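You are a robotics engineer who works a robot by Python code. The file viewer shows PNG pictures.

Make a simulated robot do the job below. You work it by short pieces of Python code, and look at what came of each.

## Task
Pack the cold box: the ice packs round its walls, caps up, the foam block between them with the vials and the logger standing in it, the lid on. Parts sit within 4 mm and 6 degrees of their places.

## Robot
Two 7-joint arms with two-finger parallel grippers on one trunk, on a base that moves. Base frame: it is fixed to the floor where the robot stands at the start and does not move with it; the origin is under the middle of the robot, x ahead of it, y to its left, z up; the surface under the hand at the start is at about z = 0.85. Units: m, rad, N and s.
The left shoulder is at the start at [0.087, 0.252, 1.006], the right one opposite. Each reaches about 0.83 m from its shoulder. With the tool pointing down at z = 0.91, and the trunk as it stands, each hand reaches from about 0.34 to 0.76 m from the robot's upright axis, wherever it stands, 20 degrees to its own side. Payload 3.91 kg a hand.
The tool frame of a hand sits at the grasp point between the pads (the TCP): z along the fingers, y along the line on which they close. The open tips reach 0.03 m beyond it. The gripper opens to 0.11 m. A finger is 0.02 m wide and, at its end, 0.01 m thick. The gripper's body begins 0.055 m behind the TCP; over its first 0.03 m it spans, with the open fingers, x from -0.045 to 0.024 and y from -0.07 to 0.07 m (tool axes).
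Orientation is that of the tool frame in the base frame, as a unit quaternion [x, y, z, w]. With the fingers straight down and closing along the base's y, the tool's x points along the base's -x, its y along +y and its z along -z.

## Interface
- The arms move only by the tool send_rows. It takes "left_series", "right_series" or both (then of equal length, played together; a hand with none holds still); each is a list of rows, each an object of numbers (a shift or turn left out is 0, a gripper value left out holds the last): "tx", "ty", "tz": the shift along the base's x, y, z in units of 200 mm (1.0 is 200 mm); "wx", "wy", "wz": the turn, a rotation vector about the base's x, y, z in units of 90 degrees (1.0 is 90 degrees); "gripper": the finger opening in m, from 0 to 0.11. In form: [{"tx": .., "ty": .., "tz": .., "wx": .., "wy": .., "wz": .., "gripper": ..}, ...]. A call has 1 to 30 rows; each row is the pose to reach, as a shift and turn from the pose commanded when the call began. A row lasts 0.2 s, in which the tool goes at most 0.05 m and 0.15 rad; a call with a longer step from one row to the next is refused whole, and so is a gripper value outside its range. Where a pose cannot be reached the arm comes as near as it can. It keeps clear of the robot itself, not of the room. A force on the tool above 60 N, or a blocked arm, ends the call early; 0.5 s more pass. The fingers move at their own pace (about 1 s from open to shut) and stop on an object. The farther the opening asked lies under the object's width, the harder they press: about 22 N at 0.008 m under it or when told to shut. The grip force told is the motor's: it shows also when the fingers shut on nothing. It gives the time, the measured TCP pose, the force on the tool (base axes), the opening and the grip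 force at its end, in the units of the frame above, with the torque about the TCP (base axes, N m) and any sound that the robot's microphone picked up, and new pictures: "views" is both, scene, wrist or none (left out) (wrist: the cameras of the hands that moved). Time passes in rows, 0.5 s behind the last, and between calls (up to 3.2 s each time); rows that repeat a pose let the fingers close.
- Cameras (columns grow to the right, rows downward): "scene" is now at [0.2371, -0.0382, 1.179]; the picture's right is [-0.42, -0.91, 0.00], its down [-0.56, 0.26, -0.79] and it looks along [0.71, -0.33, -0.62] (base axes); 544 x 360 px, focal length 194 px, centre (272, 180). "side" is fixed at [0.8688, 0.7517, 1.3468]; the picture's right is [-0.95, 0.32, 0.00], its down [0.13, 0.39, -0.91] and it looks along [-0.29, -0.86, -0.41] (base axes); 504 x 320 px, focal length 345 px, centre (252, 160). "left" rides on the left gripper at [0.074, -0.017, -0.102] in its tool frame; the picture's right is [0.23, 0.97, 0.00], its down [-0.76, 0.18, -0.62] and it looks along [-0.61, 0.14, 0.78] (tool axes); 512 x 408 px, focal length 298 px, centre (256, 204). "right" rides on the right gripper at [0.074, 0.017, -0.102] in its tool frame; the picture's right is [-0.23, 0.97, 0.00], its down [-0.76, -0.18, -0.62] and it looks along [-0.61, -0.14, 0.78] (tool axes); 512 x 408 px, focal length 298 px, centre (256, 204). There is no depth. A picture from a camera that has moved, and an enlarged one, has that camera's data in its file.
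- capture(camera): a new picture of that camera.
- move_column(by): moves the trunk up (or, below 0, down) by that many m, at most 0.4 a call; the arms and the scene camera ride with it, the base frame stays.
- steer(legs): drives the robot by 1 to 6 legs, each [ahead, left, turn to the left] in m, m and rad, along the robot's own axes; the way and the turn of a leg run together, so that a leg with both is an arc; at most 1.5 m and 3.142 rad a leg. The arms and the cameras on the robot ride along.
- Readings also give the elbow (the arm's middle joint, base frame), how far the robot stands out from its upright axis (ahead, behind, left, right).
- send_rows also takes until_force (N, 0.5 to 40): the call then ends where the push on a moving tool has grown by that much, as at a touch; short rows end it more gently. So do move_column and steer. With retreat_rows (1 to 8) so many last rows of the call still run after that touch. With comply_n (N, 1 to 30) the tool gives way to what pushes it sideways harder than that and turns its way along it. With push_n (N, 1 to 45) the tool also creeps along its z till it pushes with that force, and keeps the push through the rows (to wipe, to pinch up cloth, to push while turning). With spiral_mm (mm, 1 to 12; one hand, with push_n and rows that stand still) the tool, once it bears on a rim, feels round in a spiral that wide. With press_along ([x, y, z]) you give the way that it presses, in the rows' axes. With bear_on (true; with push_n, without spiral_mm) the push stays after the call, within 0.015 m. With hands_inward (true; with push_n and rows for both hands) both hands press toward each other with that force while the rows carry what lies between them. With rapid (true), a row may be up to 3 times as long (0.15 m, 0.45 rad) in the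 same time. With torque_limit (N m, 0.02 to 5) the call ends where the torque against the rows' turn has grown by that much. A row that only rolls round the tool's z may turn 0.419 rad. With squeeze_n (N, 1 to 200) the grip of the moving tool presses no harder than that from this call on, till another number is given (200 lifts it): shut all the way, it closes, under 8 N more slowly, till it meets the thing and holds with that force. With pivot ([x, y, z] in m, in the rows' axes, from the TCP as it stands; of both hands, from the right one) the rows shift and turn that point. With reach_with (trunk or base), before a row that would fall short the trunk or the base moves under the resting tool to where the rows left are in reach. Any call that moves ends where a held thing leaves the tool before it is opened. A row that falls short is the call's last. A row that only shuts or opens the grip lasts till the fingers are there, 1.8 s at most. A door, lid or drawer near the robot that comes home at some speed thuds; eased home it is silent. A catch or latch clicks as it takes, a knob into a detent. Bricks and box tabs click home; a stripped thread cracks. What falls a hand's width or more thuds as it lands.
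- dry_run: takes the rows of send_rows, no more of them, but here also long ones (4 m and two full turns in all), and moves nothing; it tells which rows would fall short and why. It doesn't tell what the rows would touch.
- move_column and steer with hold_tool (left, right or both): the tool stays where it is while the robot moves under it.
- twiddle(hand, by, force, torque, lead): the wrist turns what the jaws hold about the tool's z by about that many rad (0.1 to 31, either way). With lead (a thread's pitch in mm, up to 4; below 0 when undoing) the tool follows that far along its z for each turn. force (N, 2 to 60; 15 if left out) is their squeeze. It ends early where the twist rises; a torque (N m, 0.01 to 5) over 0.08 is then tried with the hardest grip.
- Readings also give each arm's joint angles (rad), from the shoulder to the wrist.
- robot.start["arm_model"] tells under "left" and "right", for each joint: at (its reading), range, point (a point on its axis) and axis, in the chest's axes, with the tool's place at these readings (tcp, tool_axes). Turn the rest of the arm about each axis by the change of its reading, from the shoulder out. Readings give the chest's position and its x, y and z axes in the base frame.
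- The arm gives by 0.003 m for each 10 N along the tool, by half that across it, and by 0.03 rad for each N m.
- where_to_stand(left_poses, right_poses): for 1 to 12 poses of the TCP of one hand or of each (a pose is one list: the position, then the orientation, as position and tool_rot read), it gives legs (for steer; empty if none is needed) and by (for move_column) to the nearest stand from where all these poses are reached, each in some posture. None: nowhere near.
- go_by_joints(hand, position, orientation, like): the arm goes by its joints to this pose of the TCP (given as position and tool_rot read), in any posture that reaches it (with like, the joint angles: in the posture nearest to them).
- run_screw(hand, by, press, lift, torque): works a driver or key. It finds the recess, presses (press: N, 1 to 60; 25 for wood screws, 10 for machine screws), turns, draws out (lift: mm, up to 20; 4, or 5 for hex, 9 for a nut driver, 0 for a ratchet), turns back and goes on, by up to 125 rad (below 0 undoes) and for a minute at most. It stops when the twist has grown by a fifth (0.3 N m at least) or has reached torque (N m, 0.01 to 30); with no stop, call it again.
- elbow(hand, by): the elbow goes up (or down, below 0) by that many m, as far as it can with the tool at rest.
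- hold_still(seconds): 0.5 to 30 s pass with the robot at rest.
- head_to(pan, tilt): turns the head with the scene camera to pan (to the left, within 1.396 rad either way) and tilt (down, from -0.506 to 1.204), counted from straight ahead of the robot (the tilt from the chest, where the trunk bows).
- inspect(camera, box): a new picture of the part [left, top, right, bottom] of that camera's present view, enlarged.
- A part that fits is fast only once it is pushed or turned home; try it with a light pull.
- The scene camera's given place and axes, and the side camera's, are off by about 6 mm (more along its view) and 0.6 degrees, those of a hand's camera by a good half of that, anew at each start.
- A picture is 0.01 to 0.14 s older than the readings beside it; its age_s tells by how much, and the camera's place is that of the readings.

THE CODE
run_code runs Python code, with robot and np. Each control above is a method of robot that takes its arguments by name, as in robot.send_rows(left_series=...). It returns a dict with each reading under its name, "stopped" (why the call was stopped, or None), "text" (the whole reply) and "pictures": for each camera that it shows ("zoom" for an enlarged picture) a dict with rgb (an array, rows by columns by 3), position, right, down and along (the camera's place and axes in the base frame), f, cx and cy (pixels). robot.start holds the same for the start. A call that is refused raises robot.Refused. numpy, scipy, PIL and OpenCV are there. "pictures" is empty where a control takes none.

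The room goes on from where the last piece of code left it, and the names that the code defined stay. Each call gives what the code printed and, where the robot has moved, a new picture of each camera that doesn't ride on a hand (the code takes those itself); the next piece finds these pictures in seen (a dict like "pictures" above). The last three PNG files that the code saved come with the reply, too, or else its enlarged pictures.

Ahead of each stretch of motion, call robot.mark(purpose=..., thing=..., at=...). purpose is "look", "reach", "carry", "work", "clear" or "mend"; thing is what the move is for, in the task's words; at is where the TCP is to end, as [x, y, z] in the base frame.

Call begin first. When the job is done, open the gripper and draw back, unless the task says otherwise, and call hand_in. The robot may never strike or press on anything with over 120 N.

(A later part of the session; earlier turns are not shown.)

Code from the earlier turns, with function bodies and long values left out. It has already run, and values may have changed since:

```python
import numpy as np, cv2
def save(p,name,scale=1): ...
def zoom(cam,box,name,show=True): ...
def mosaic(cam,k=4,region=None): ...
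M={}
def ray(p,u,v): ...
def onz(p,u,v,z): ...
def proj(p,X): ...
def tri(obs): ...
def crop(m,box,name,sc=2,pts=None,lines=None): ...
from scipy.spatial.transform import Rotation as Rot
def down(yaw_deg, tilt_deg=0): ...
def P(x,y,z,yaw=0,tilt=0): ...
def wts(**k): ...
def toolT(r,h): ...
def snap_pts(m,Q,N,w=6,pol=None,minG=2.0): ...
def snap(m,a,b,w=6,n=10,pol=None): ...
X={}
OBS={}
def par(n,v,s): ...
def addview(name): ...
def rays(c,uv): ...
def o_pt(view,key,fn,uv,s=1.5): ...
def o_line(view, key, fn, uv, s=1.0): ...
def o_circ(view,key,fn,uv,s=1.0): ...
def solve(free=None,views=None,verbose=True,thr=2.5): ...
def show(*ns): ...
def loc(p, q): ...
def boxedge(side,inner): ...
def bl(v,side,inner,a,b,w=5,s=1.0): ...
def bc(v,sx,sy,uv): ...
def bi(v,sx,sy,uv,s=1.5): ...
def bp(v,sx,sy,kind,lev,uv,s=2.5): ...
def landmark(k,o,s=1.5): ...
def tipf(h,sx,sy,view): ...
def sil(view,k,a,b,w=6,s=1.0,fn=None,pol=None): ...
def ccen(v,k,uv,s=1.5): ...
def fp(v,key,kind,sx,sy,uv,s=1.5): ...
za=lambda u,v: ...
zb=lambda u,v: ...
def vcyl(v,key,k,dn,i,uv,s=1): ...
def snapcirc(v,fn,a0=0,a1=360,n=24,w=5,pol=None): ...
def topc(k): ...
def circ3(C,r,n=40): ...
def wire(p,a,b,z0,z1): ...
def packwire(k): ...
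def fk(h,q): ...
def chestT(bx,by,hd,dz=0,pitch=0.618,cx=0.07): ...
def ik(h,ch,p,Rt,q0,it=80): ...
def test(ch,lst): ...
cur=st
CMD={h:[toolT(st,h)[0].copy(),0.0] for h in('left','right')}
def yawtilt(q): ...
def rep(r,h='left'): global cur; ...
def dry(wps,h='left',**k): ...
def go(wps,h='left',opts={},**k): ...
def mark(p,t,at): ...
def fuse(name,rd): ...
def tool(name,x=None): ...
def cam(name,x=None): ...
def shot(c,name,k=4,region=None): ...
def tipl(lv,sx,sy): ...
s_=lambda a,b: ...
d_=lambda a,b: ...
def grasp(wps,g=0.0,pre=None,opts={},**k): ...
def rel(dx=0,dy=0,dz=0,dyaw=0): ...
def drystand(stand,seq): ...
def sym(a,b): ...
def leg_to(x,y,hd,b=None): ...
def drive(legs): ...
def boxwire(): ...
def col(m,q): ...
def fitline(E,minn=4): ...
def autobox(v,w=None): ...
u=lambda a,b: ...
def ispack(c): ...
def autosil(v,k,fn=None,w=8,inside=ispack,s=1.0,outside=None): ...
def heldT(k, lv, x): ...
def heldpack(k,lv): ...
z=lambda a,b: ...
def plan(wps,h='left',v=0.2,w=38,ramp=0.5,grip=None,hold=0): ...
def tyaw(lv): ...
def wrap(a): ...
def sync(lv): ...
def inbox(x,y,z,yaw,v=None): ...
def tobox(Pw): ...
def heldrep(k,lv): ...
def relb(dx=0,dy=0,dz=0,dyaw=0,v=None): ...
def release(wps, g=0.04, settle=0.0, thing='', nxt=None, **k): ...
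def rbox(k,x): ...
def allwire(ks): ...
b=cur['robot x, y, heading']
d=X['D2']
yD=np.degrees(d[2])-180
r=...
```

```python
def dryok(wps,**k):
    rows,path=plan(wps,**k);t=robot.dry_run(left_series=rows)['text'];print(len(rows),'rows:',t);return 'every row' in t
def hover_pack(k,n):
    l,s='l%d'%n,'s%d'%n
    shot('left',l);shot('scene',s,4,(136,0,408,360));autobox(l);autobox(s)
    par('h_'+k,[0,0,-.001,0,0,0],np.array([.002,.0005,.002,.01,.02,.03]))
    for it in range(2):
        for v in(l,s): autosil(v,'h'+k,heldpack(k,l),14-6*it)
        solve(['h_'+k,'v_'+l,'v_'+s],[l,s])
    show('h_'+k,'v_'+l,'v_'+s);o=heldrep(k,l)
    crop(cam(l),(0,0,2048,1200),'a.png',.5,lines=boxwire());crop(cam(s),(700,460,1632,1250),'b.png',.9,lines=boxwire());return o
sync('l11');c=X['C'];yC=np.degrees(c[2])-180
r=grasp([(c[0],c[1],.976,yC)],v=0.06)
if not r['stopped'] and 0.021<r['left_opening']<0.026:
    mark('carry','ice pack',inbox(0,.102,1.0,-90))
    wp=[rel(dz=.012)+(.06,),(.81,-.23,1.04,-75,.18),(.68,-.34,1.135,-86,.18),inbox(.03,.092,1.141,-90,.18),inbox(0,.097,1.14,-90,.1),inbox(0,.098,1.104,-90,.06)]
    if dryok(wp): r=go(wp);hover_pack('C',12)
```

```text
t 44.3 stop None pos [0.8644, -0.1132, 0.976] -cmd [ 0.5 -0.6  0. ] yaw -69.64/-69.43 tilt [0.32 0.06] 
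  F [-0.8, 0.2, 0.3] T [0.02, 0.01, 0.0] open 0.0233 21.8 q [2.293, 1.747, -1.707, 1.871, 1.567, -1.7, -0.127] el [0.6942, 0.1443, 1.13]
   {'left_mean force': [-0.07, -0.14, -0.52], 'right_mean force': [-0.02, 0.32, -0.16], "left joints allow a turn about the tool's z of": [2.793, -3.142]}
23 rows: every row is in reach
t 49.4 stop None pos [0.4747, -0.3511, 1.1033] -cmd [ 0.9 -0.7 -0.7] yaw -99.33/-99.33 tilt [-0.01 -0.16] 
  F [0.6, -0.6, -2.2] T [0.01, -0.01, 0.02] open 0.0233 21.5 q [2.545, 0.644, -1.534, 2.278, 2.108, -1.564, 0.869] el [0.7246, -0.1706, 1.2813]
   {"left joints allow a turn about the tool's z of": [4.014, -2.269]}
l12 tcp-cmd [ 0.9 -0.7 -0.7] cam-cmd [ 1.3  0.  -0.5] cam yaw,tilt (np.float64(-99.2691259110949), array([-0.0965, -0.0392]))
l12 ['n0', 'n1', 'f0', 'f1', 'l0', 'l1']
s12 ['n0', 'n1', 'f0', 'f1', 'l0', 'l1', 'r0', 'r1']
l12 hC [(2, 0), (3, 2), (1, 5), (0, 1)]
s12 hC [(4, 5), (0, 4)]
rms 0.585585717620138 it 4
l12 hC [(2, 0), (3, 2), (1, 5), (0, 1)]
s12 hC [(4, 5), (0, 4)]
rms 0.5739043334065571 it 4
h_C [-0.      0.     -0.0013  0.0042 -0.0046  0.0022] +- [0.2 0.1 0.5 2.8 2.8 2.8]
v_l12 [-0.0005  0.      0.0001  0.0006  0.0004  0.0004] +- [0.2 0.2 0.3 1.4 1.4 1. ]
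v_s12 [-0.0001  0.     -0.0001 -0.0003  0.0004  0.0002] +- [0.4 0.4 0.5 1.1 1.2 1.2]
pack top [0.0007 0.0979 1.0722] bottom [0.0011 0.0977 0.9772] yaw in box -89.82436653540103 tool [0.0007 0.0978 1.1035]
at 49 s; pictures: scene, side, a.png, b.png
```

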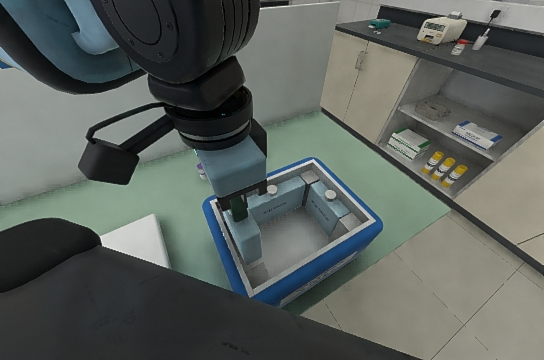

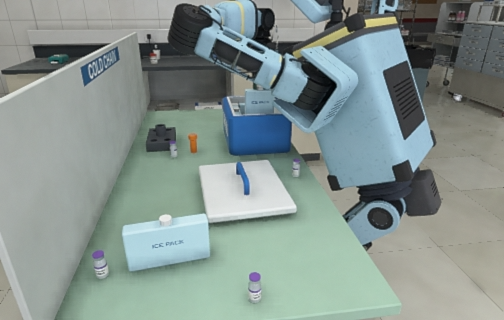

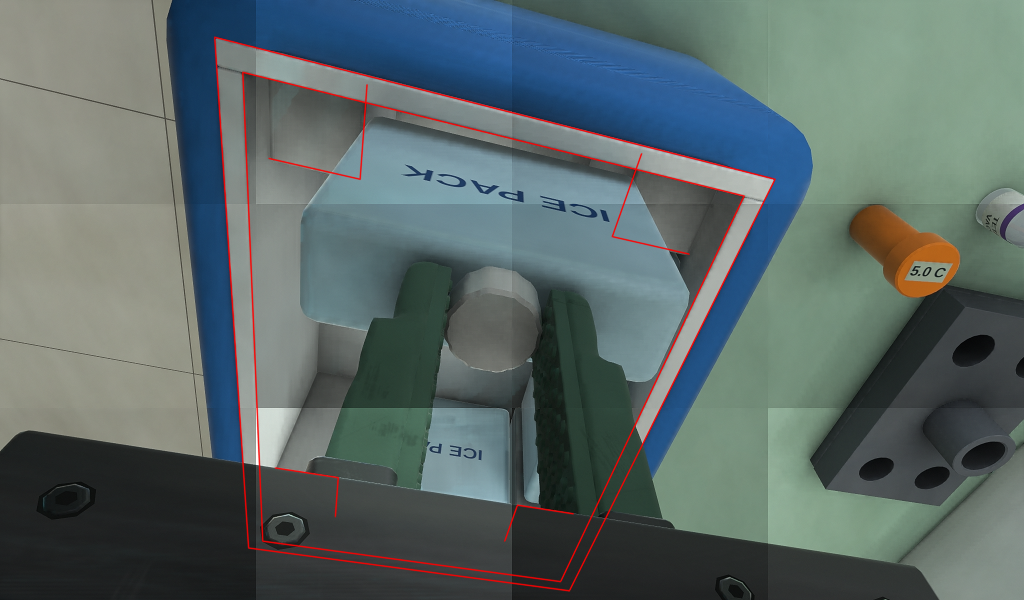

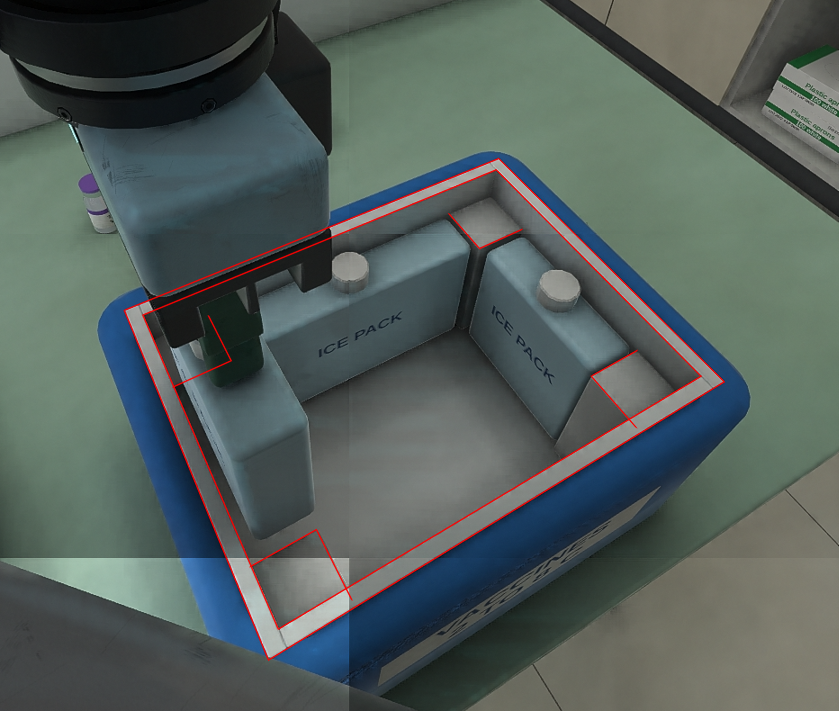

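```python
def drynow(seq):
    b=cur['robot x, y, heading'];return drystand((b[0],b[1],np.degrees(b[2])),[s[:4] for s in seq])
b_=X['B'];yB=np.degrees(b_[2])-180
wd=[relb(-.0009,.0005,-.005,-.15,.03),relb(-.0009,.0015,-.014,-.15,.04),relb(-.0009,.0045,-.095,-.15,.1),relb(-.0009,.0045,-.1043,-.15,.018)]
toB=[inbox(.03,.105,1.05,-90),(.74,-.27,1.05,-97),(.84,-.05,1.03,-94),(b_[0],b_[1]-.01,1.02,yB),(b_[0],b_[1],1.001,yB,.1)]
back=[(b_[0],b_[1],.99,yB,.06),(.85,.1,1.015,-97),(.85,-.05,1.015,-110),(.82,-.22,1.04,-132),(.72,-.35,1.13,-158),inbox(.02,0,1.141,-180),inbox(-.065,0,1.14,-180,.12),inbox(-.066,0,1.104,-180,.06)]
t=drynow(wd+[inbox(0,.102,1.035,-90)]+toB+[(b_[0],b_[1],.976,yB)]+back+[inbox(-.07,0,1.0,-180)]);print(t)
if dryok(wd):
  r=go(wd,hold=2)
  if not r['stopped'] and -1.9<r['left_mean force'][2]<8:
    mark('clear','ice pack',rel(dz=.035));r=release([rel(dz=.035)+(.12,)],ramp=0.3)
    if 'every row' in t and dryok(toB,v=.22):
        mark('reach','ice pack',(b_[0],b_[1],.976));r=go(toB,v=.22)
        shot('left','l13');shot('scene','s13',4,(0,90,408,360));autobox('s13');autosil('l13','B',w=16)
        solve(['B','v_l13','v_s13']);show('B','v_l13');print(tool('l13')[0],tyaw('l13'),CMD['left'],np.degrees(X['B'][2])-180)
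        crop(cam('l13'),(300,50,1700,900),'a.png',.6,lines=allwire(['B']));crop(cam('s13'),(800,460,1632,1250),'b.png',.9)
```

```text
every row is in reach
12 rows: every row is in reach
t 52.2 stop None pos [0.4747, -0.3463, 1.0007] -cmd [ 1.  -0.5  1. ] yaw -99.82/-99.48 tilt [ 0. -0.] 
  F [1.5, 0.9, 0.8] T [0.02, 0.08, -0.02] open 0.0233 21.6 q [2.367, 0.644, -1.702, 2.416, 1.806, -1.421, 0.956] el [0.7385, -0.1907, 1.2313]
   {'left_mean force': [0.47, 0.74, -0.37], 'right_mean force': [-0.08, -0.18, 0.34], "left joints allow a turn about the tool's z of": [4.014, -2.269]}
t 53.7 stop None pos [0.4733, -0.3467, 1.0355] -cmd [-0.4 -0.9  0.8] yaw -99.82/-99.48 tilt [ 0. -0.] 
  F [-0.4, -0.2, -0.1] T [0.0, 0.04, 0.03] open 0.0407 0.0 q [2.438, 0.649, -1.649, 2.386, 1.92, -1.456, 0.925] el [0.7324, -0.1821, 1.2504]
   {"left joints allow a turn about the tool's z of": [4.014, -2.269]}
20 rows: every row is in reach
t 58.0 stop None pos [0.8477, 0.1553, 1.0019] -cmd [ 0.1 -0.1  0.9] yaw -92.75/-92.51 tilt [-0.   -0.16] 
  F [-0.3, 0.2, 0.3] T [0.01, -0.02, 0.01] open 0.0407 0.0 q [1.967, 2.274, -1.412, 1.698, 1.625, -1.676, -1.225] el [0.554, 0.2471, 1.1583]
   {"left joints allow a turn about the tool's z of": [1.745, -4.189]}
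l13 tcp-cmd [ 0.1 -0.1  0.9] cam-cmd [ 0.4 -0.6  0.2] cam yaw,tilt (np.float64(-92.76287779454121), array([-0.0018,  0.0115]))
s13 ['n0', 'n1', 'f0', 'f1', 'l0', 'l1', 'r0', 'r1']
l13 B [(7, 3), (6, 7), (4, 6), (5, 4), (1, 5), (3, 1)]
rms 0.6162047034832456 it 4
 bad ('side0', 'B_e23_833') [3.1 3.1]
B [0.8477 0.1554 1.5272] +- [0.2 0.2 1.6]
v_l13 [-0.0012  0.0004 -0.0005  0.0005  0.0006 -0.0001] +- [0.2 0.2 0.1 1.2 1.3 1.3]
[0.8466 0.1554 1.001 ] -92.76527251684946 [array([0.8476, 0.1554, 1.001 ]), np.float64(-92.50905571523404)] -92.49552926655208
at 58 s; pictures: scene, side, a.png, b.png
```

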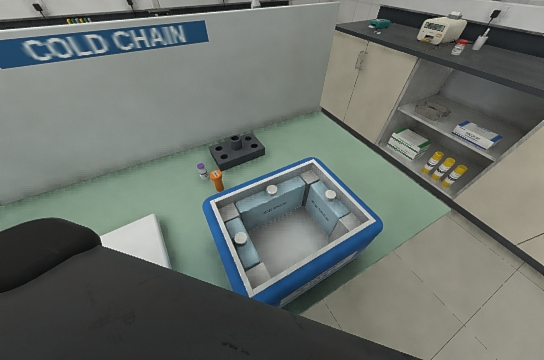

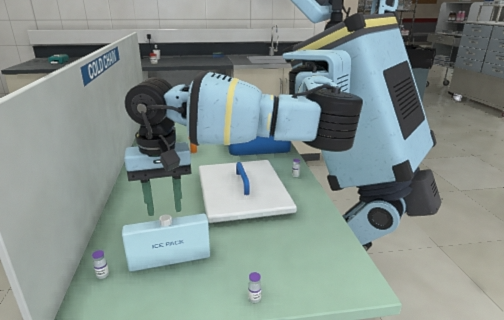

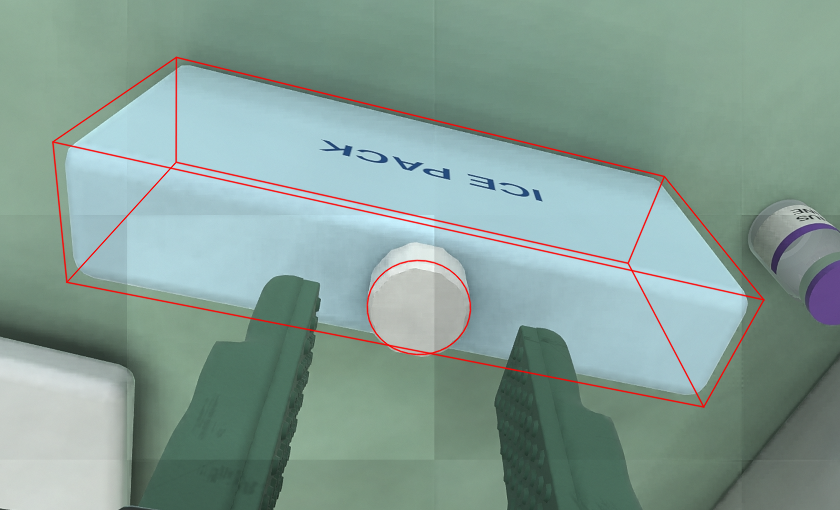

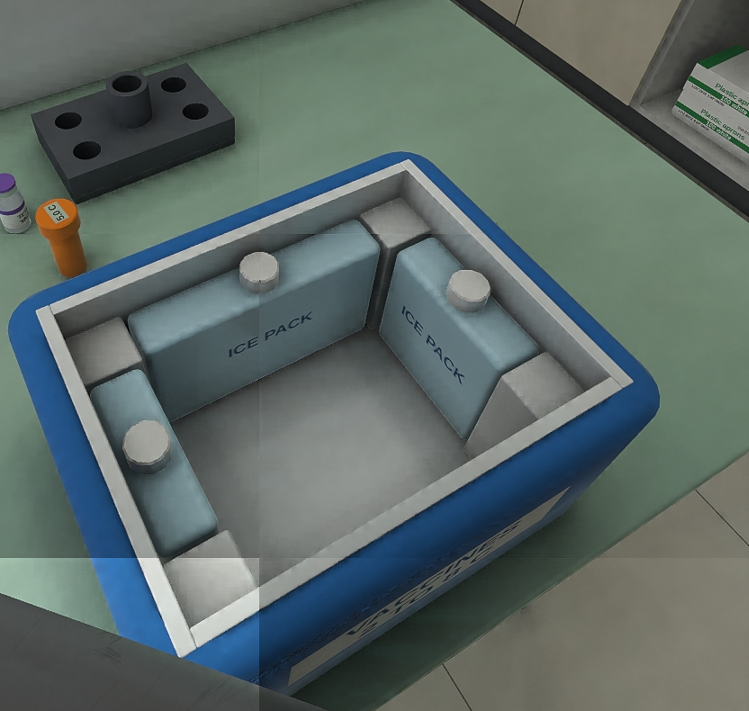

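```python
sync('l13');b_=X['B'];yB=np.degrees(b_[2])-180
r=grasp([(b_[0],b_[1],.976,yB)],v=0.06)
if not r['stopped'] and 0.021<r['left_opening']<0.026:
    mark('carry','ice pack',inbox(-.07,0,1.0,-180))
    back=[(b_[0],b_[1],.992,yB,.06),(.85,.1,1.02,-97,.15),(.85,-.05,1.02,-110),(.82,-.22,1.045,-132),(.72,-.35,1.135,-158),inbox(.02,0,1.142,-180),inbox(-.064,0,1.141,-180,.14),inbox(-.066,0,1.104,-180,.06)]
    if dryok(back,v=.23): r=go(back,v=.23);hover_pack('B',14)
```

```text
t 60.0 stop None pos [0.8493, 0.1565, 0.9759] -cmd [ 1.6  1.1 -0.1] yaw -92.11/-92.50 tilt [ 0.08 -0.24] 
  F [0.8, 0.5, 0.1] T [0.0, 0.01, -0.01] open 0.0236 21.9 q [1.977, 2.274, -1.489, 1.702, 1.607, -1.609, -1.216] el [0.5529, 0.2456, 1.1533]
   {'left_mean force': [0.1, -0.18, 0.41], 'right_mean force': [-0.07, 0.33, 0.13], "left joints allow a turn about the tool's z of": [1.745, -4.189]}
29 rows: every row is in reach
t 66.1 stop None pos [0.394, -0.436, 1.1028] -cmd [ 1.2  0.4 -1.2] yaw 170.82/-189.33 tilt [-0.35 -0.09] 
  F [0.1, 0.2, -4.6] T [0.0, 0.02, 0.0] open 0.0236 22.3 q [2.417, 0.264, -1.45, 1.983, 2.0, -1.623, -0.588] el [0.6581, -0.2862, 1.2654]
   {"left joints allow a turn about the tool's z of": [2.443, -3.84]}
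l14 tcp-cmd [ 1.2  0.4 -1.2] cam-cmd [ 2.5  0.7 -1.1] cam yaw,tilt (np.float64(170.78506167844688), array([-0.1885, -0.1475]))
l14 ['l0', 'l1', 'r0', 'r1']
s14 ['n0', 'n1', 'f0', 'f1', 'l0', 'l1', 'r0', 'r1']
l14 hB [(1, 5), (0, 1), (2, 0), (3, 2), (7, 3), (5, 7)]
s14 hB [(1, 0), (3, 1), (6, 7), (0, 4)]
rms 0.29244856981784134 it 4
l14 hB [(1, 5), (0, 1), (2, 0), (3, 2), (7, 3), (5, 7)]
s14 hB [(1, 0), (3, 1), (6, 7), (0, 4)]
rms 0.2667005158355027 it 4
h_B [ 0.0003 -0.     -0.0008  0.0013 -0.0047 -0.0054] +- [0.1 0.1 0.1 2.2 1.8 1.1]
v_l14 [ 0.0006 -0.0005  0.0002  0.0002 -0.0005  0.    ] +- [0.3 0.2 0.2 1.3 1.4 1.3]
v_s14 [-0.      0.0003 -0.      0.0001  0.0001 -0.0001] +- [0.4 0.4 0.5 1.1 1.2 1.2]
pack top [-0.0638  0.0005  1.0722] bottom [-0.0638  0.0007  0.9772] yaw in box 179.8222430491976 tool [-0.0636  0.0004  1.103 ]
at 66 s; pictures: scene, side, a.png, b.png
```

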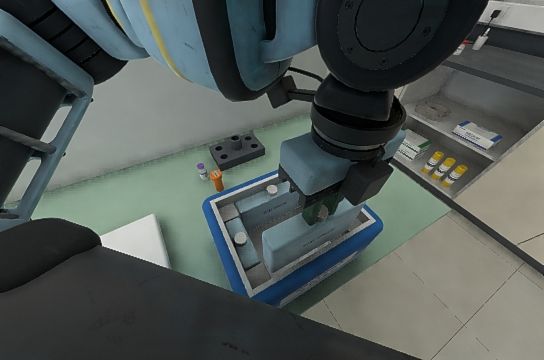

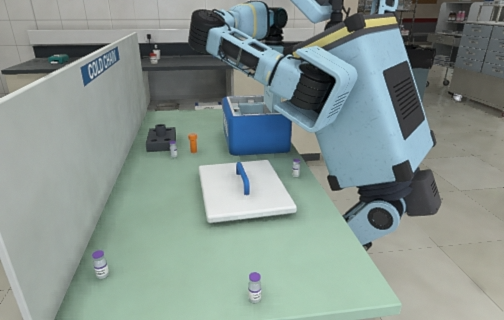

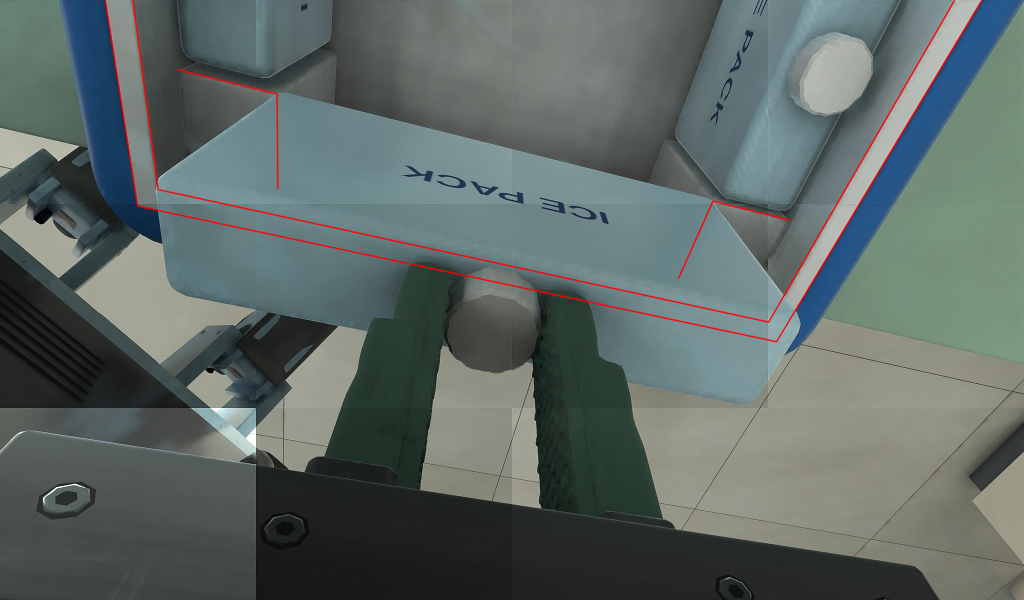

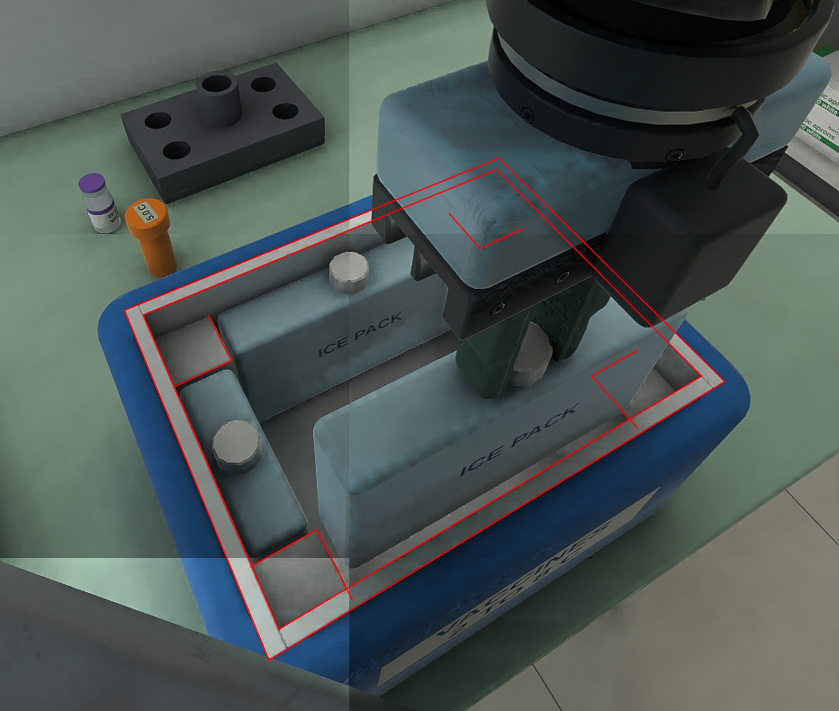

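```python
w1=onz(cam('scene0'),350,582,X['zt'][0]);w2=onz(cam('side0'),220,1279,X['zt'][0]);w3=X['p_walltop'];print(w1,w2,w3,onz(cam('side0'),588,446,X['zt'][0]))
f_=X['foam'];yF=np.degrees(f_[2])-90
wd=[relb(-.0006,-.0006,-.005,.15,.03),relb(-.002,-.0006,-.014,.15,.04),relb(-.0059,-.0006,-.095,.15,.1),relb(-.0059,-.0006,-.1043,.15,.018)]
toF=[inbox(-.04,0,1.05,-176),(.72,-.51,1.03,yF),(f_[0],f_[1],1.0,yF),(f_[0],f_[1],.968,yF,.1)]
if dryok(wd):
  r=go(wd,hold=2)
  if not r['stopped'] and -3.5<r['left_mean force'][2]<8:
    mark('clear','ice pack',rel(dz=.035));r=release([rel(dz=.035)+(.12,)],ramp=0.3)
    if dryok(toF,grip=.056):
        mark('reach','foam block',(f_[0],f_[1],.925));r=go(toF,grip=.056)
        shot('left','l15');shot('scene','s15',4,(136,0,408,360));autobox('s15')
        crop(cam('l15'),(0,0,2048,1200),'a.png',.7,lines=allwire(['foam','V2','LOG']));crop(cam('s15'),(800,460,1632,1250),'b.png',.9)
```

```text
[1.0637 0.2976 0.8498] [1.0509 0.2453 0.8498] [ 0.8411 -0.9796  1.2178] [ 0.8405 -0.9753  0.8498]
12 rows: every row is in reach
t 69.0 stop None pos [0.3866, -0.4349, 1.0012] -cmd [-0.3  1.2  1.5] yaw 170.82/-189.18 tilt [-0.34  0.03] 
  F [0.0, -0.4, 0.4] T [-0.11, 0.06, -0.03] open 0.0236 21.7 q [2.271, 0.241, -1.62, 2.087, 1.775, -1.471, -0.511] el [0.6663, -0.3045, 1.2166]
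   {'left_mean force': [-0.01, 0.29, -0.25], 'right_mean force': [0.23, -0.37, 0.22], "left joints allow a turn about the tool's z of": [2.443, -3.84]}
t 70.8 stop None pos [0.3862, -0.4371, 1.0358] -cmd [-0.7 -1.   1.1] yaw 170.71/-189.18 tilt [-0.46  0.04] 
  F [0.3, -0.3, -0.6] T [0.0, 0.03, -0.01] open 0.0395 0.1 q [2.314, 0.244, -1.553, 2.059, 1.852, -1.524, -0.531] el [0.6629, -0.299, 1.2329]
   {"left joints allow a turn about the tool's z of": [2.443, -3.84]}
19 rows: every row is in reach
t 75.1 stop None pos [0.8043, -0.5247, 0.9698] -cmd [-1.2  0.4  1.8] yaw -97.70/-97.87 tilt [ 0.32 -0.02] 
  F [0.3, 0.7, 0.2] T [0.01, -0.02, 0.02] open 0.0556 0.1 q [2.161, 0.559, -1.782, 1.042, 1.742, -1.51, -0.279] el [0.7338, -0.2243, 1.1734]
   {"left joints allow a turn about the tool's z of": [2.618, -3.316]}
l15 tcp-cmd [-1.2  0.4  1.8] cam-cmd [0.1 1.2 0.5] cam yaw,tilt (np.float64(-97.67462916327554), array([ 0.1931, -0.0899]))
s15 ['n0', 'n1', 'f0', 'f1', 'l0', 'l1', 'r0', 'r1']
at 75 s; pictures: scene, side, a.png, b.png
```

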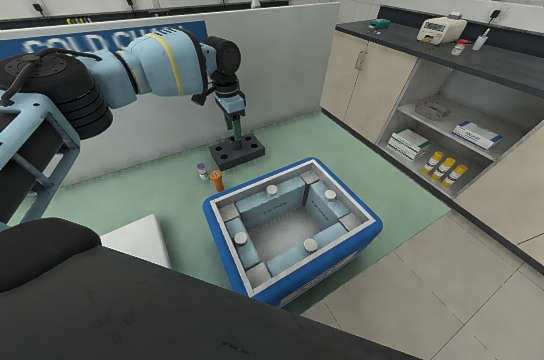

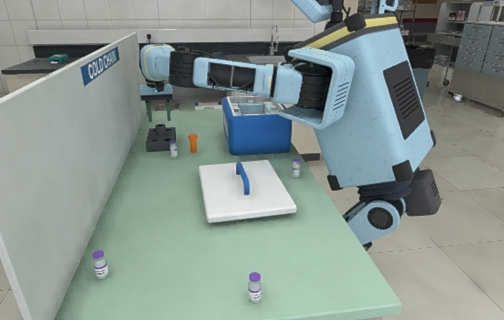

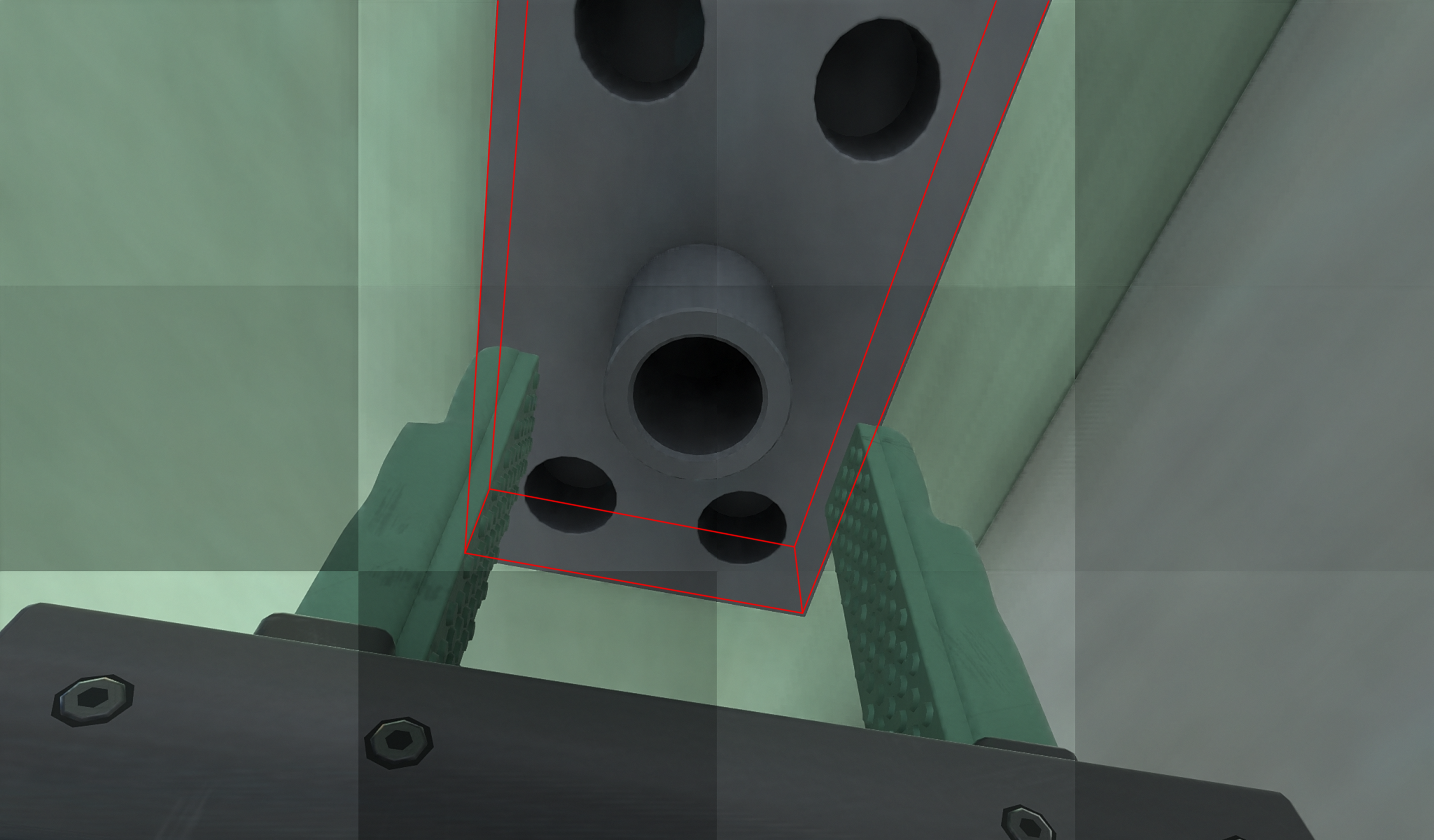

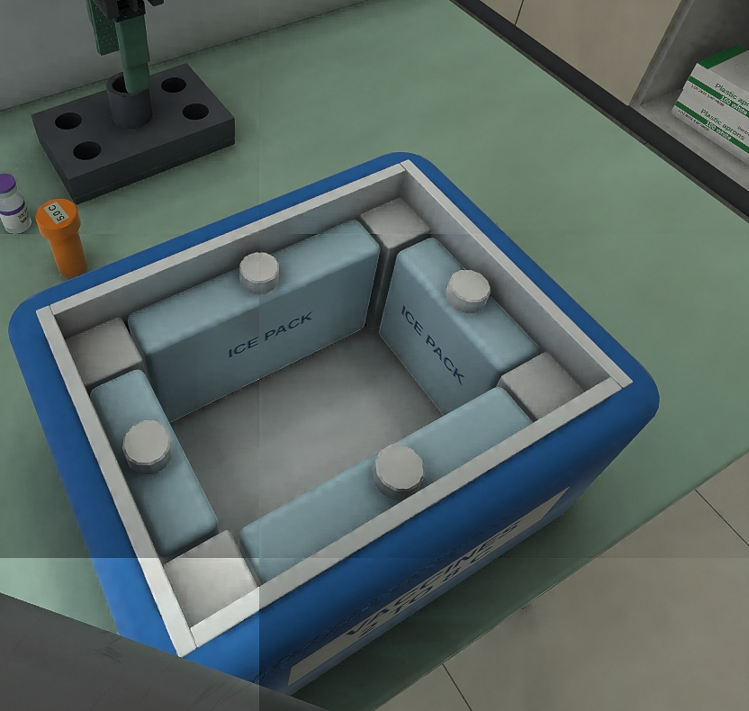

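```python
def foamT(x): return np.array([x['foam'][0],x['foam'][1],x['foamd'][2]]),Rot.from_euler('z',x['foam'][2]).as_matrix()
def fcirc(T,sx,sy,outer=False):
    def f(x):
        o,B=T(x);d=x['foamd']
        if sx==0: return o+B@[0,0,d[6]-d[2]],d[7] if outer else d[8]
        return o+B@[sx*d[3],sy*d[4],0],d[5]
    return f
def fitcirc(v,fn,E,tol=0.0004):
    if len(E)<8: return None
    C,r=fn(X);Q=np.array([onz(cam(v),a,b,C[2]) for a,b in E])[:,:2];rng=np.random.default_rng(0);best=np.zeros(len(E),bool)
    for _ in range(200):
        i=rng.choice(len(E),3,replace=False);A=np.c_[2*Q[i],np.ones(3)]
        try: s=np.linalg.solve(A,(Q[i]**2).sum(1))
        except: continue
        rr=np.sqrt(max(s[2]+s[0]**2+s[1]**2,0))
        if abs(rr-r)>0.0015: continue
        ok=np.abs(np.linalg.norm(Q-s[:2],axis=1)-rr)<tol
        if ok.sum()>best.sum(): best=ok
    return E[best] if best.sum()>=10 else None
def autoholes(v,T,key,which=[(1,1),(1,-1),(-1,1),(-1,-1),(0,0)],w=8,tol=.0004):
    got=[]
    for sx,sy in which:
        fn=fcirc(T,sx,sy);E=snapcirc(v,fn,n=32,w=w,pol=(.5,.5,.5));E=E[(E[:,1]>4)&(E[:,0]>4)];E=fitcirc(v,fn,E,tol);OBS.pop((v,key+str((sx,sy))),None)
        if E is not None: o_circ(v,key+str((sx,sy)),fn,E);got.append((sx,sy,len(E)))
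    print(v,got)
def fedge(T,side):
    def f(x):
        o,B=T(x);a,b=x['foamd'][:2];q={'n':[[-a,-b,0],[-a,b,0]],'f':[[a,-b,0],[a,b,0]],'l':[[-a,b,0],[a,b,0]],'r':[[-a,-b,0],[a,-b,0]]}[side]
        return tuple(o+np.array(q)@B.T)
    return f
u=lambda a,b:(a/.7,b/.7)
autoholes('l15',foamT,'fh',w=12);autoholes('l12',foamT,'fh',w=8);autoholes('s13',foamT,'fh',w=4,tol=.001);autoholes('s8',foamT,'fh',w=4,tol=.001)
for sd,a,b in[('n',(497,20),(480,330)),('f',(1040,30),(885,410)),('r',(520,566),(790,613))]: o_line('l15','fe'+sd,fedge(foamT,sd),snap(M['l15'],u(*a),u(*b),8))
ccen('l12','LOG',(1856,541),3);vcyl('l13','v4','V4','viald',2,[(749/.6+300,235/.6+50)],2)
solve();show('cam_left','zt','foam','foamd','box','boxd','post','packd','LOG','V4');print(tool('l15')[0],tyaw('l15'),CMD['left'],np.degrees(X['foam'][2])-90)
zc=X['packd'][5]+0.025
for k,uv in dict(far=(259,267),right=(469,285),near=(401,466),left=(146,442)).items(): print(k,tobox(onz(cam('s15'),800+uv[0]/.9,460+uv[1]/.9,zc)))
# hole depth and panel line
for dep in(.02,.024,.028): 
    C,rr=fcirc(foamT,1,1)(X);print(dep,[round(np.linalg.norm((onz(cam('l15'),*u(*q),C[2]-dep)-C)[:2])*1000,1) for q in[(917,60),(860,136),(900,112)]],rr)
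print(onz(cam('l15'),*u(1295,0),X['zt'][0]),onz(cam('l15'),*u(975,548),X['zt'][0]),onz(cam('l13'),300+840/.6,50+358/.6,X['zt'][0]),onz(cam('l13'),300+704/.6,50+510/.6,X['zt'][0]))
crop(cam('l15'),(600,0,1600,950),'a.png',.8,lines=[circ3(*fcirc(foamT,a,b)(X)) for a,b in[(1,1),(1,-1),(-1,1),(-1,-1),(0,0)]]+[circ3(*fcirc(foamT,0,0,True)(X))]+[fedge(foamT,s)(X) for s in'nflr'])
```

```text
l15 [(1, 1, 17), (1, -1, 27), (-1, 1, 16), (-1, -1, 23), (0, 0, 32)]
l12 [(1, 1, 12), (1, -1, 32), (-1, 1, 32), (-1, -1, 32), (0, 0, 32)]
s13 [(1, 1, 32), (1, -1, 32), (-1, 1, 32), (-1, -1, 32), (0, 0, 32)]
s8 [(1, 1, 32), (1, -1, 32), (-1, 1, 32), (-1, -1, 32), (0, 0, 32)]
rms 0.3338645959637048 it 4
 bad ('scene0', 'tipc') [ 2.6 -0.7]
 bad ('side0', 'B_e23_833') [3.6 3.7]
cam_left [ 0.0036  0.0009 -0.0024 -0.0066  0.0042  0.0043  0.0006] +- [0.2 0.4 0.6 0.8 0.9 0.8 1.2]
zt [0.8501] +- [0.7]
foam [ 0.8059 -0.5255 -0.1355] +- [0.4 0.4 1.5]
foamd [0.0508 0.0829 0.8837 0.024  0.055  0.0124 0.9209 0.0189 0.013 ] +- [0.1 0.3 0.8 0.1 0.1 0.  0.8 0.3 0.1]
box [ 0.458  -0.447  -0.1636] +- [0.3 0.3 0.8]
boxd [0.0949 0.1273 0.0079 0.993 ] +- [0.1 0.2 0.1 0.7]
post [0.0523 0.0852 0.9685 0.8755] +- [0.3 0.3 0.8 1.1]
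packd [0.0161 0.0826 0.05   0.9447 0.0053 0.9546 0.012 ] +- [0.1 0.2 0.1 0.7 0.4 0.8 0.1]
LOG [ 0.7053 -0.4008] +- [0.4 0.5]
V4 [0.9808 0.1607] +- [0.9 0.9]
[ 0.805  -0.5242  0.9687] -97.72951406624396 [array([ 0.8055, -0.5251,  0.968 ]), np.float64(-97.86656940209122)] -97.76155941692076
far [ 0.0719 -0.0006  0.9796]
right [ 0.0002 -0.1032  0.9796]
near [-0.0699 -0.0016  0.9796]
left [0.0015 0.1026 0.9796]
0.02 [np.float64(11.7), np.float64(11.7), np.float64(11.3)] 0.012441232976490009
0.024 [np.float64(12.4), np.float64(12.6), np.float64(12.4)] 0.012441232976490009
0.028 [np.float64(13.1), np.float64(13.4), np.float64(13.4)] 0.012441232976490009
[ 0.9316 -0.4526  0.8501] [ 0.9046 -0.608   0.8501] [1.0309 0.1116 0.8501] [1.0106 0.0213 0.8501]
at 75 s; pictures: a.png
```

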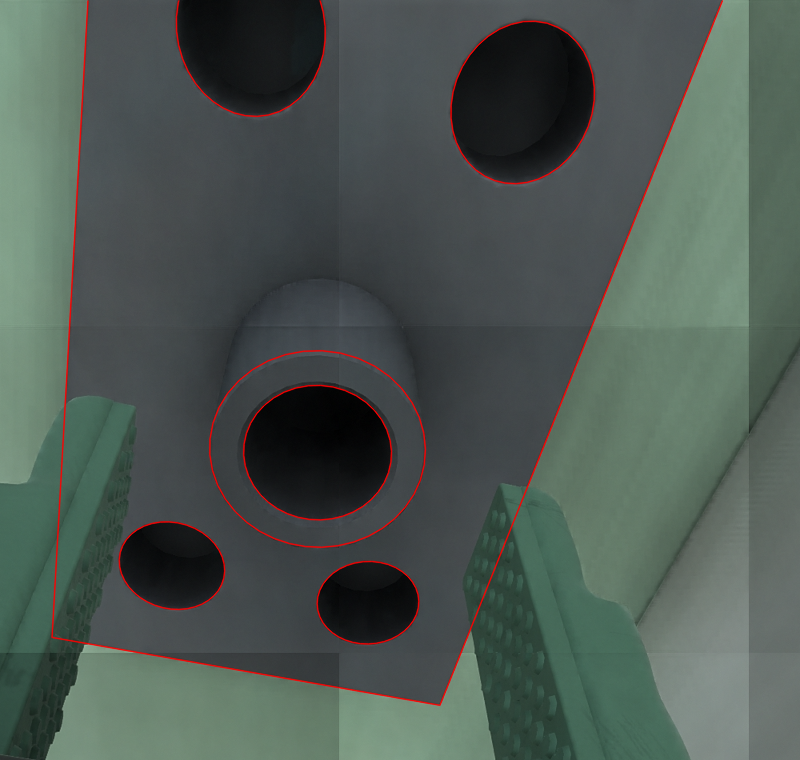

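```python
del OBS[('side0','B_e23_833')]
sync('l15');f_=X['foam'];yF=np.degrees(f_[2])-90
r=grasp([(f_[0],f_[1],.955,yF),(f_[0],f_[1],.925,yF)],v=0.08)
def heldfoam(lv):
    def T(x):
        o,B=heldT('F',lv,x);return o,B@np.array([[0,-1,0],[1,0,0],[0,0,1.]])
    return T
if not r['stopped'] and 0.033<r['left_opening']<0.041:
    mark('carry','foam block',inbox(0,0,.95,-90))
    wp=[rel(dz=.012)+(.06,),rel(-.012,0,.09)+(.15,),(.68,-.50,1.09,yF-.6),inbox(.02,0,1.09,-90),inbox(0,0,1.088,-90,.1),inbox(0,0,1.062,-90,.06)]
    if dryok(wp):
        r=go(wp);shot('left','l16');shot('scene','s16',4,(136,0,408,360));autobox('l16');autobox('s16')
        par('h_F',[0,0,X['foamd'][2]-.895,0,0,0],np.array([.002,.0005,.001,.005,.01,.03]));T=heldfoam('l16')
        for it in range(2):
            autoholes('l16',T,'hf',w=14-6*it);autoholes('s16',T,'hf',[(1,1),(-1,1),(-1,-1)],w=7-2*it,tol=.0006);solve(['h_F','v_l16','v_s16'],['l16','s16'])
        o,B=T(X);show('h_F');print('foam top',tobox(o),'bottom',tobox(o-B[:,2]*.034),'yaw',wrap(np.degrees(np.arctan2(B[1,0],B[0,0])-X['box'][2])),'tilt',np.degrees(B[:2,2]))
        fl=[fedge(T,s)(X) for s in'nflr']
        crop(cam('l16'),(0,0,2048,1200),'a.png',.6,lines=boxwire()+fl);crop(cam('s16'),(800,460,1632,1250),'b.png',1,lines=fl)
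```

```text
t 77.2 stop None pos [0.8069, -0.5259, 0.9241] -cmd [ 1.  -0.4 -0.9] yaw -97.70/-97.76 tilt [ 0.24 -0.1 ] 
  F [-0.4, 0.1, 0.0] T [0.03, -0.03, 0.02] open 0.0372 22.0 q [2.082, 0.548, -1.777, 1.018, 1.707, -1.445, -0.288] el [0.7343, -0.2316, 1.1484]
   {'left_mean force': [0.3, 0.11, -0.23], 'right_mean force': [0.21, 0.17, -0.38], "left joints allow a turn about the tool's z of": [2.618, -3.316]}
18 rows: every row is in reach
t 81.1 stop None pos [0.4591, -0.4487, 1.0603] -cmd [ 1.1 -1.7 -1.7] yaw -99.17/-99.37 tilt [-0.16  0.01] 
  F [-0.2, -0.2, -0.9] T [0.01, 0.01, -0.04] open 0.0372 22.0 q [2.447, 0.414, -1.663, 2.005, 1.948, -1.485, 0.789] el [0.6915, -0.2479, 1.2656]
   {"left joints allow a turn about the tool's z of": [3.84, -2.443]}
l16 tcp-cmd [ 1.1 -1.7 -1.7] cam-cmd [ 2.2 -2.  -2. ] cam yaw,tilt (np.float64(-99.02291083569965), array([-0.1294, -0.046 ]))
l16 ['n0', 'n1', 'f0', 'f1']
s16 ['n0', 'n1', 'f0', 'f1', 'l0', 'l1', 'r0', 'r1']
l16 [(1, 1, 32), (1, -1, 25), (-1, 1, 21), (-1, -1, 17), (0, 0, 30)]
s16 [(1, 1, 32), (-1, 1, 32), (-1, -1, 32)]
rms 0.32148798113674926 it 4
l16 [(1, 1, 32), (1, -1, 25), (-1, 1, 20), (-1, -1, 17), (0, 0, 32)]
s16 [(1, 1, 32), (-1, 1, 32), (-1, -1, 32)]
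rms 0.28370099905417856 it 4
h_F [-0.0006  0.0001 -0.0107  0.0033 -0.0029 -0.0005] +- [0.1 0.  0.1 1.8 1.3 0.7]
foam top [ 0.0024 -0.0002  1.0194] bottom [ 0.0026 -0.0003  0.9854] yaw 0.22342745167750877 tilt [-0.3043  0.1421]
at 81 s; pictures: scene, side, a.png, b.png
```

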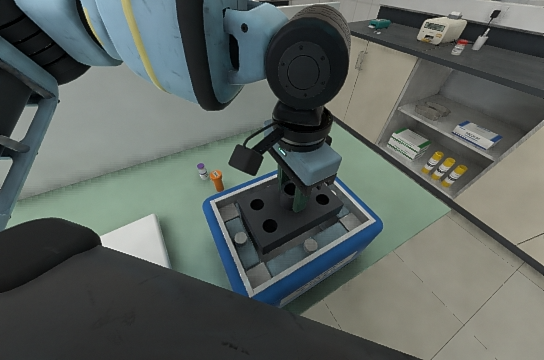

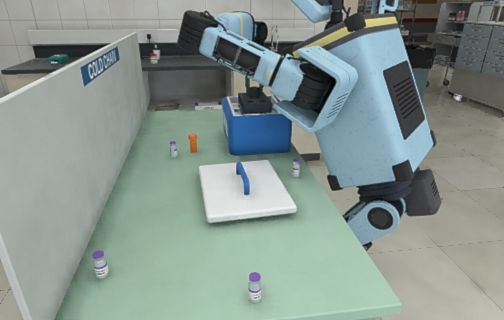

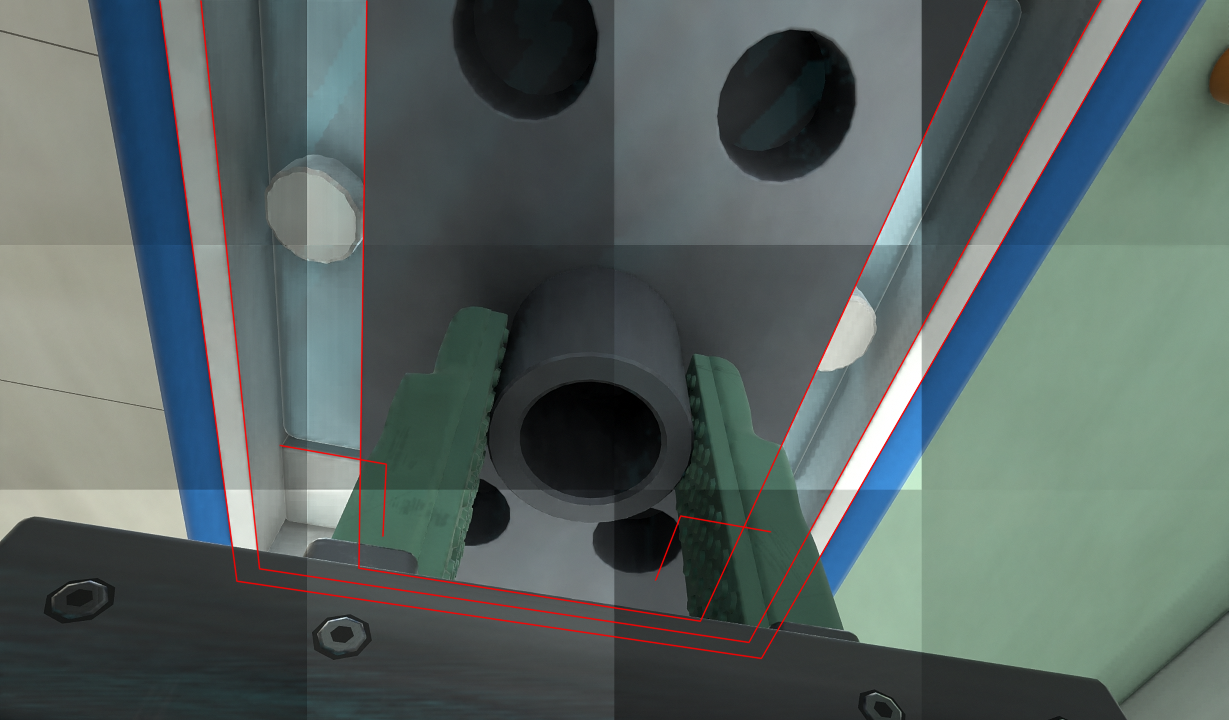

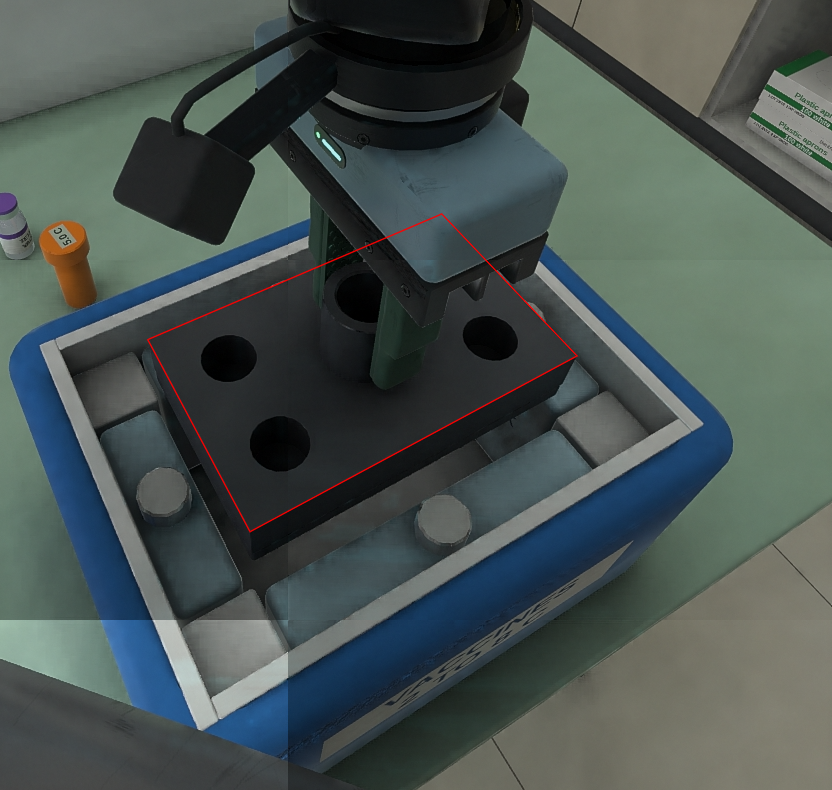

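```python
wd=[relb(-.0024,.0002,-.006,-.22,.03),relb(-.0024,.0002,-.02,-.22,.04),relb(-.0024,.0002,-.103,-.22,.09),relb(-.0024,.0002,-.1112,-.22,.018)]
if dryok(wd): r=go(wd,hold=2)
shot('left','l17');shot('scene','s17',4,(136,0,408,360));autobox('l17');autobox('s17');solve(['v_l17','v_s17'],['l17','s17'])
T=heldfoam('l17');autoholes('l17',T,'hf',w=8);solve(['v_l17','v_s17'],['l17','s17'])
o,B=T(X);print('foam top',tobox(o),'yaw',wrap(np.degrees(np.arctan2(B[1,0],B[0,0])-X['box'][2])))
crop(cam('l17'),(0,0,2048,1200),'a.png',.5,lines=[fedge(T,s)(X) for s in'nflr'])
p,Rt=tool('l8')
crop(cam('d8'),(700,100,960,440),'b.png',3,lines=[[p+Rt@[xx,0,.03],p+Rt@[xx,0,-.25]] for xx in(-.056,0,.056)])
```

```text
13 rows: every row is in reach
t 84.2 stop None pos [0.4563, -0.4464, 0.9496] -cmd [ 0.7  0.1 -1.2] yaw -99.66/-99.59 tilt [-0.25 -0.06] 
  F [0.1, 0.4, 0.3] T [-0.03, -0.01, -0.03] open 0.0372 22.2 q [2.278, 0.384, -1.826, 2.068, 1.7, -1.326, 0.862] el [0.6991, -0.2691, 1.2093]
   {'left_mean force': [-0.29, -0.03, -0.63], 'right_mean force': [0.39, 0.18, 0.08], "left joints allow a turn about the tool's z of": [3.84, -2.443]}
l17 tcp-cmd [ 0.7  0.1 -1.2] cam-cmd [ 2.9 -0.2 -1.3] cam yaw,tilt (np.float64(-99.69093823496306), array([-0.1149, -0.0093]))
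l17 []
s17 ['n0', 'n1', 'f0', 'f1', 'l0', 'l1', 'r0', 'r1']
rms 0.10161180752149492 it 4
l17 [(1, 1, 32), (1, -1, 26), (-1, 1, 21), (-1, -1, 18), (0, 0, 32)]
rms 0.4094750574697923 it 4
foam top [-0.0004  0.0011  0.9089] yaw -0.3287022560720061
at 84 s; pictures: scene, side, a.png, b.png
```

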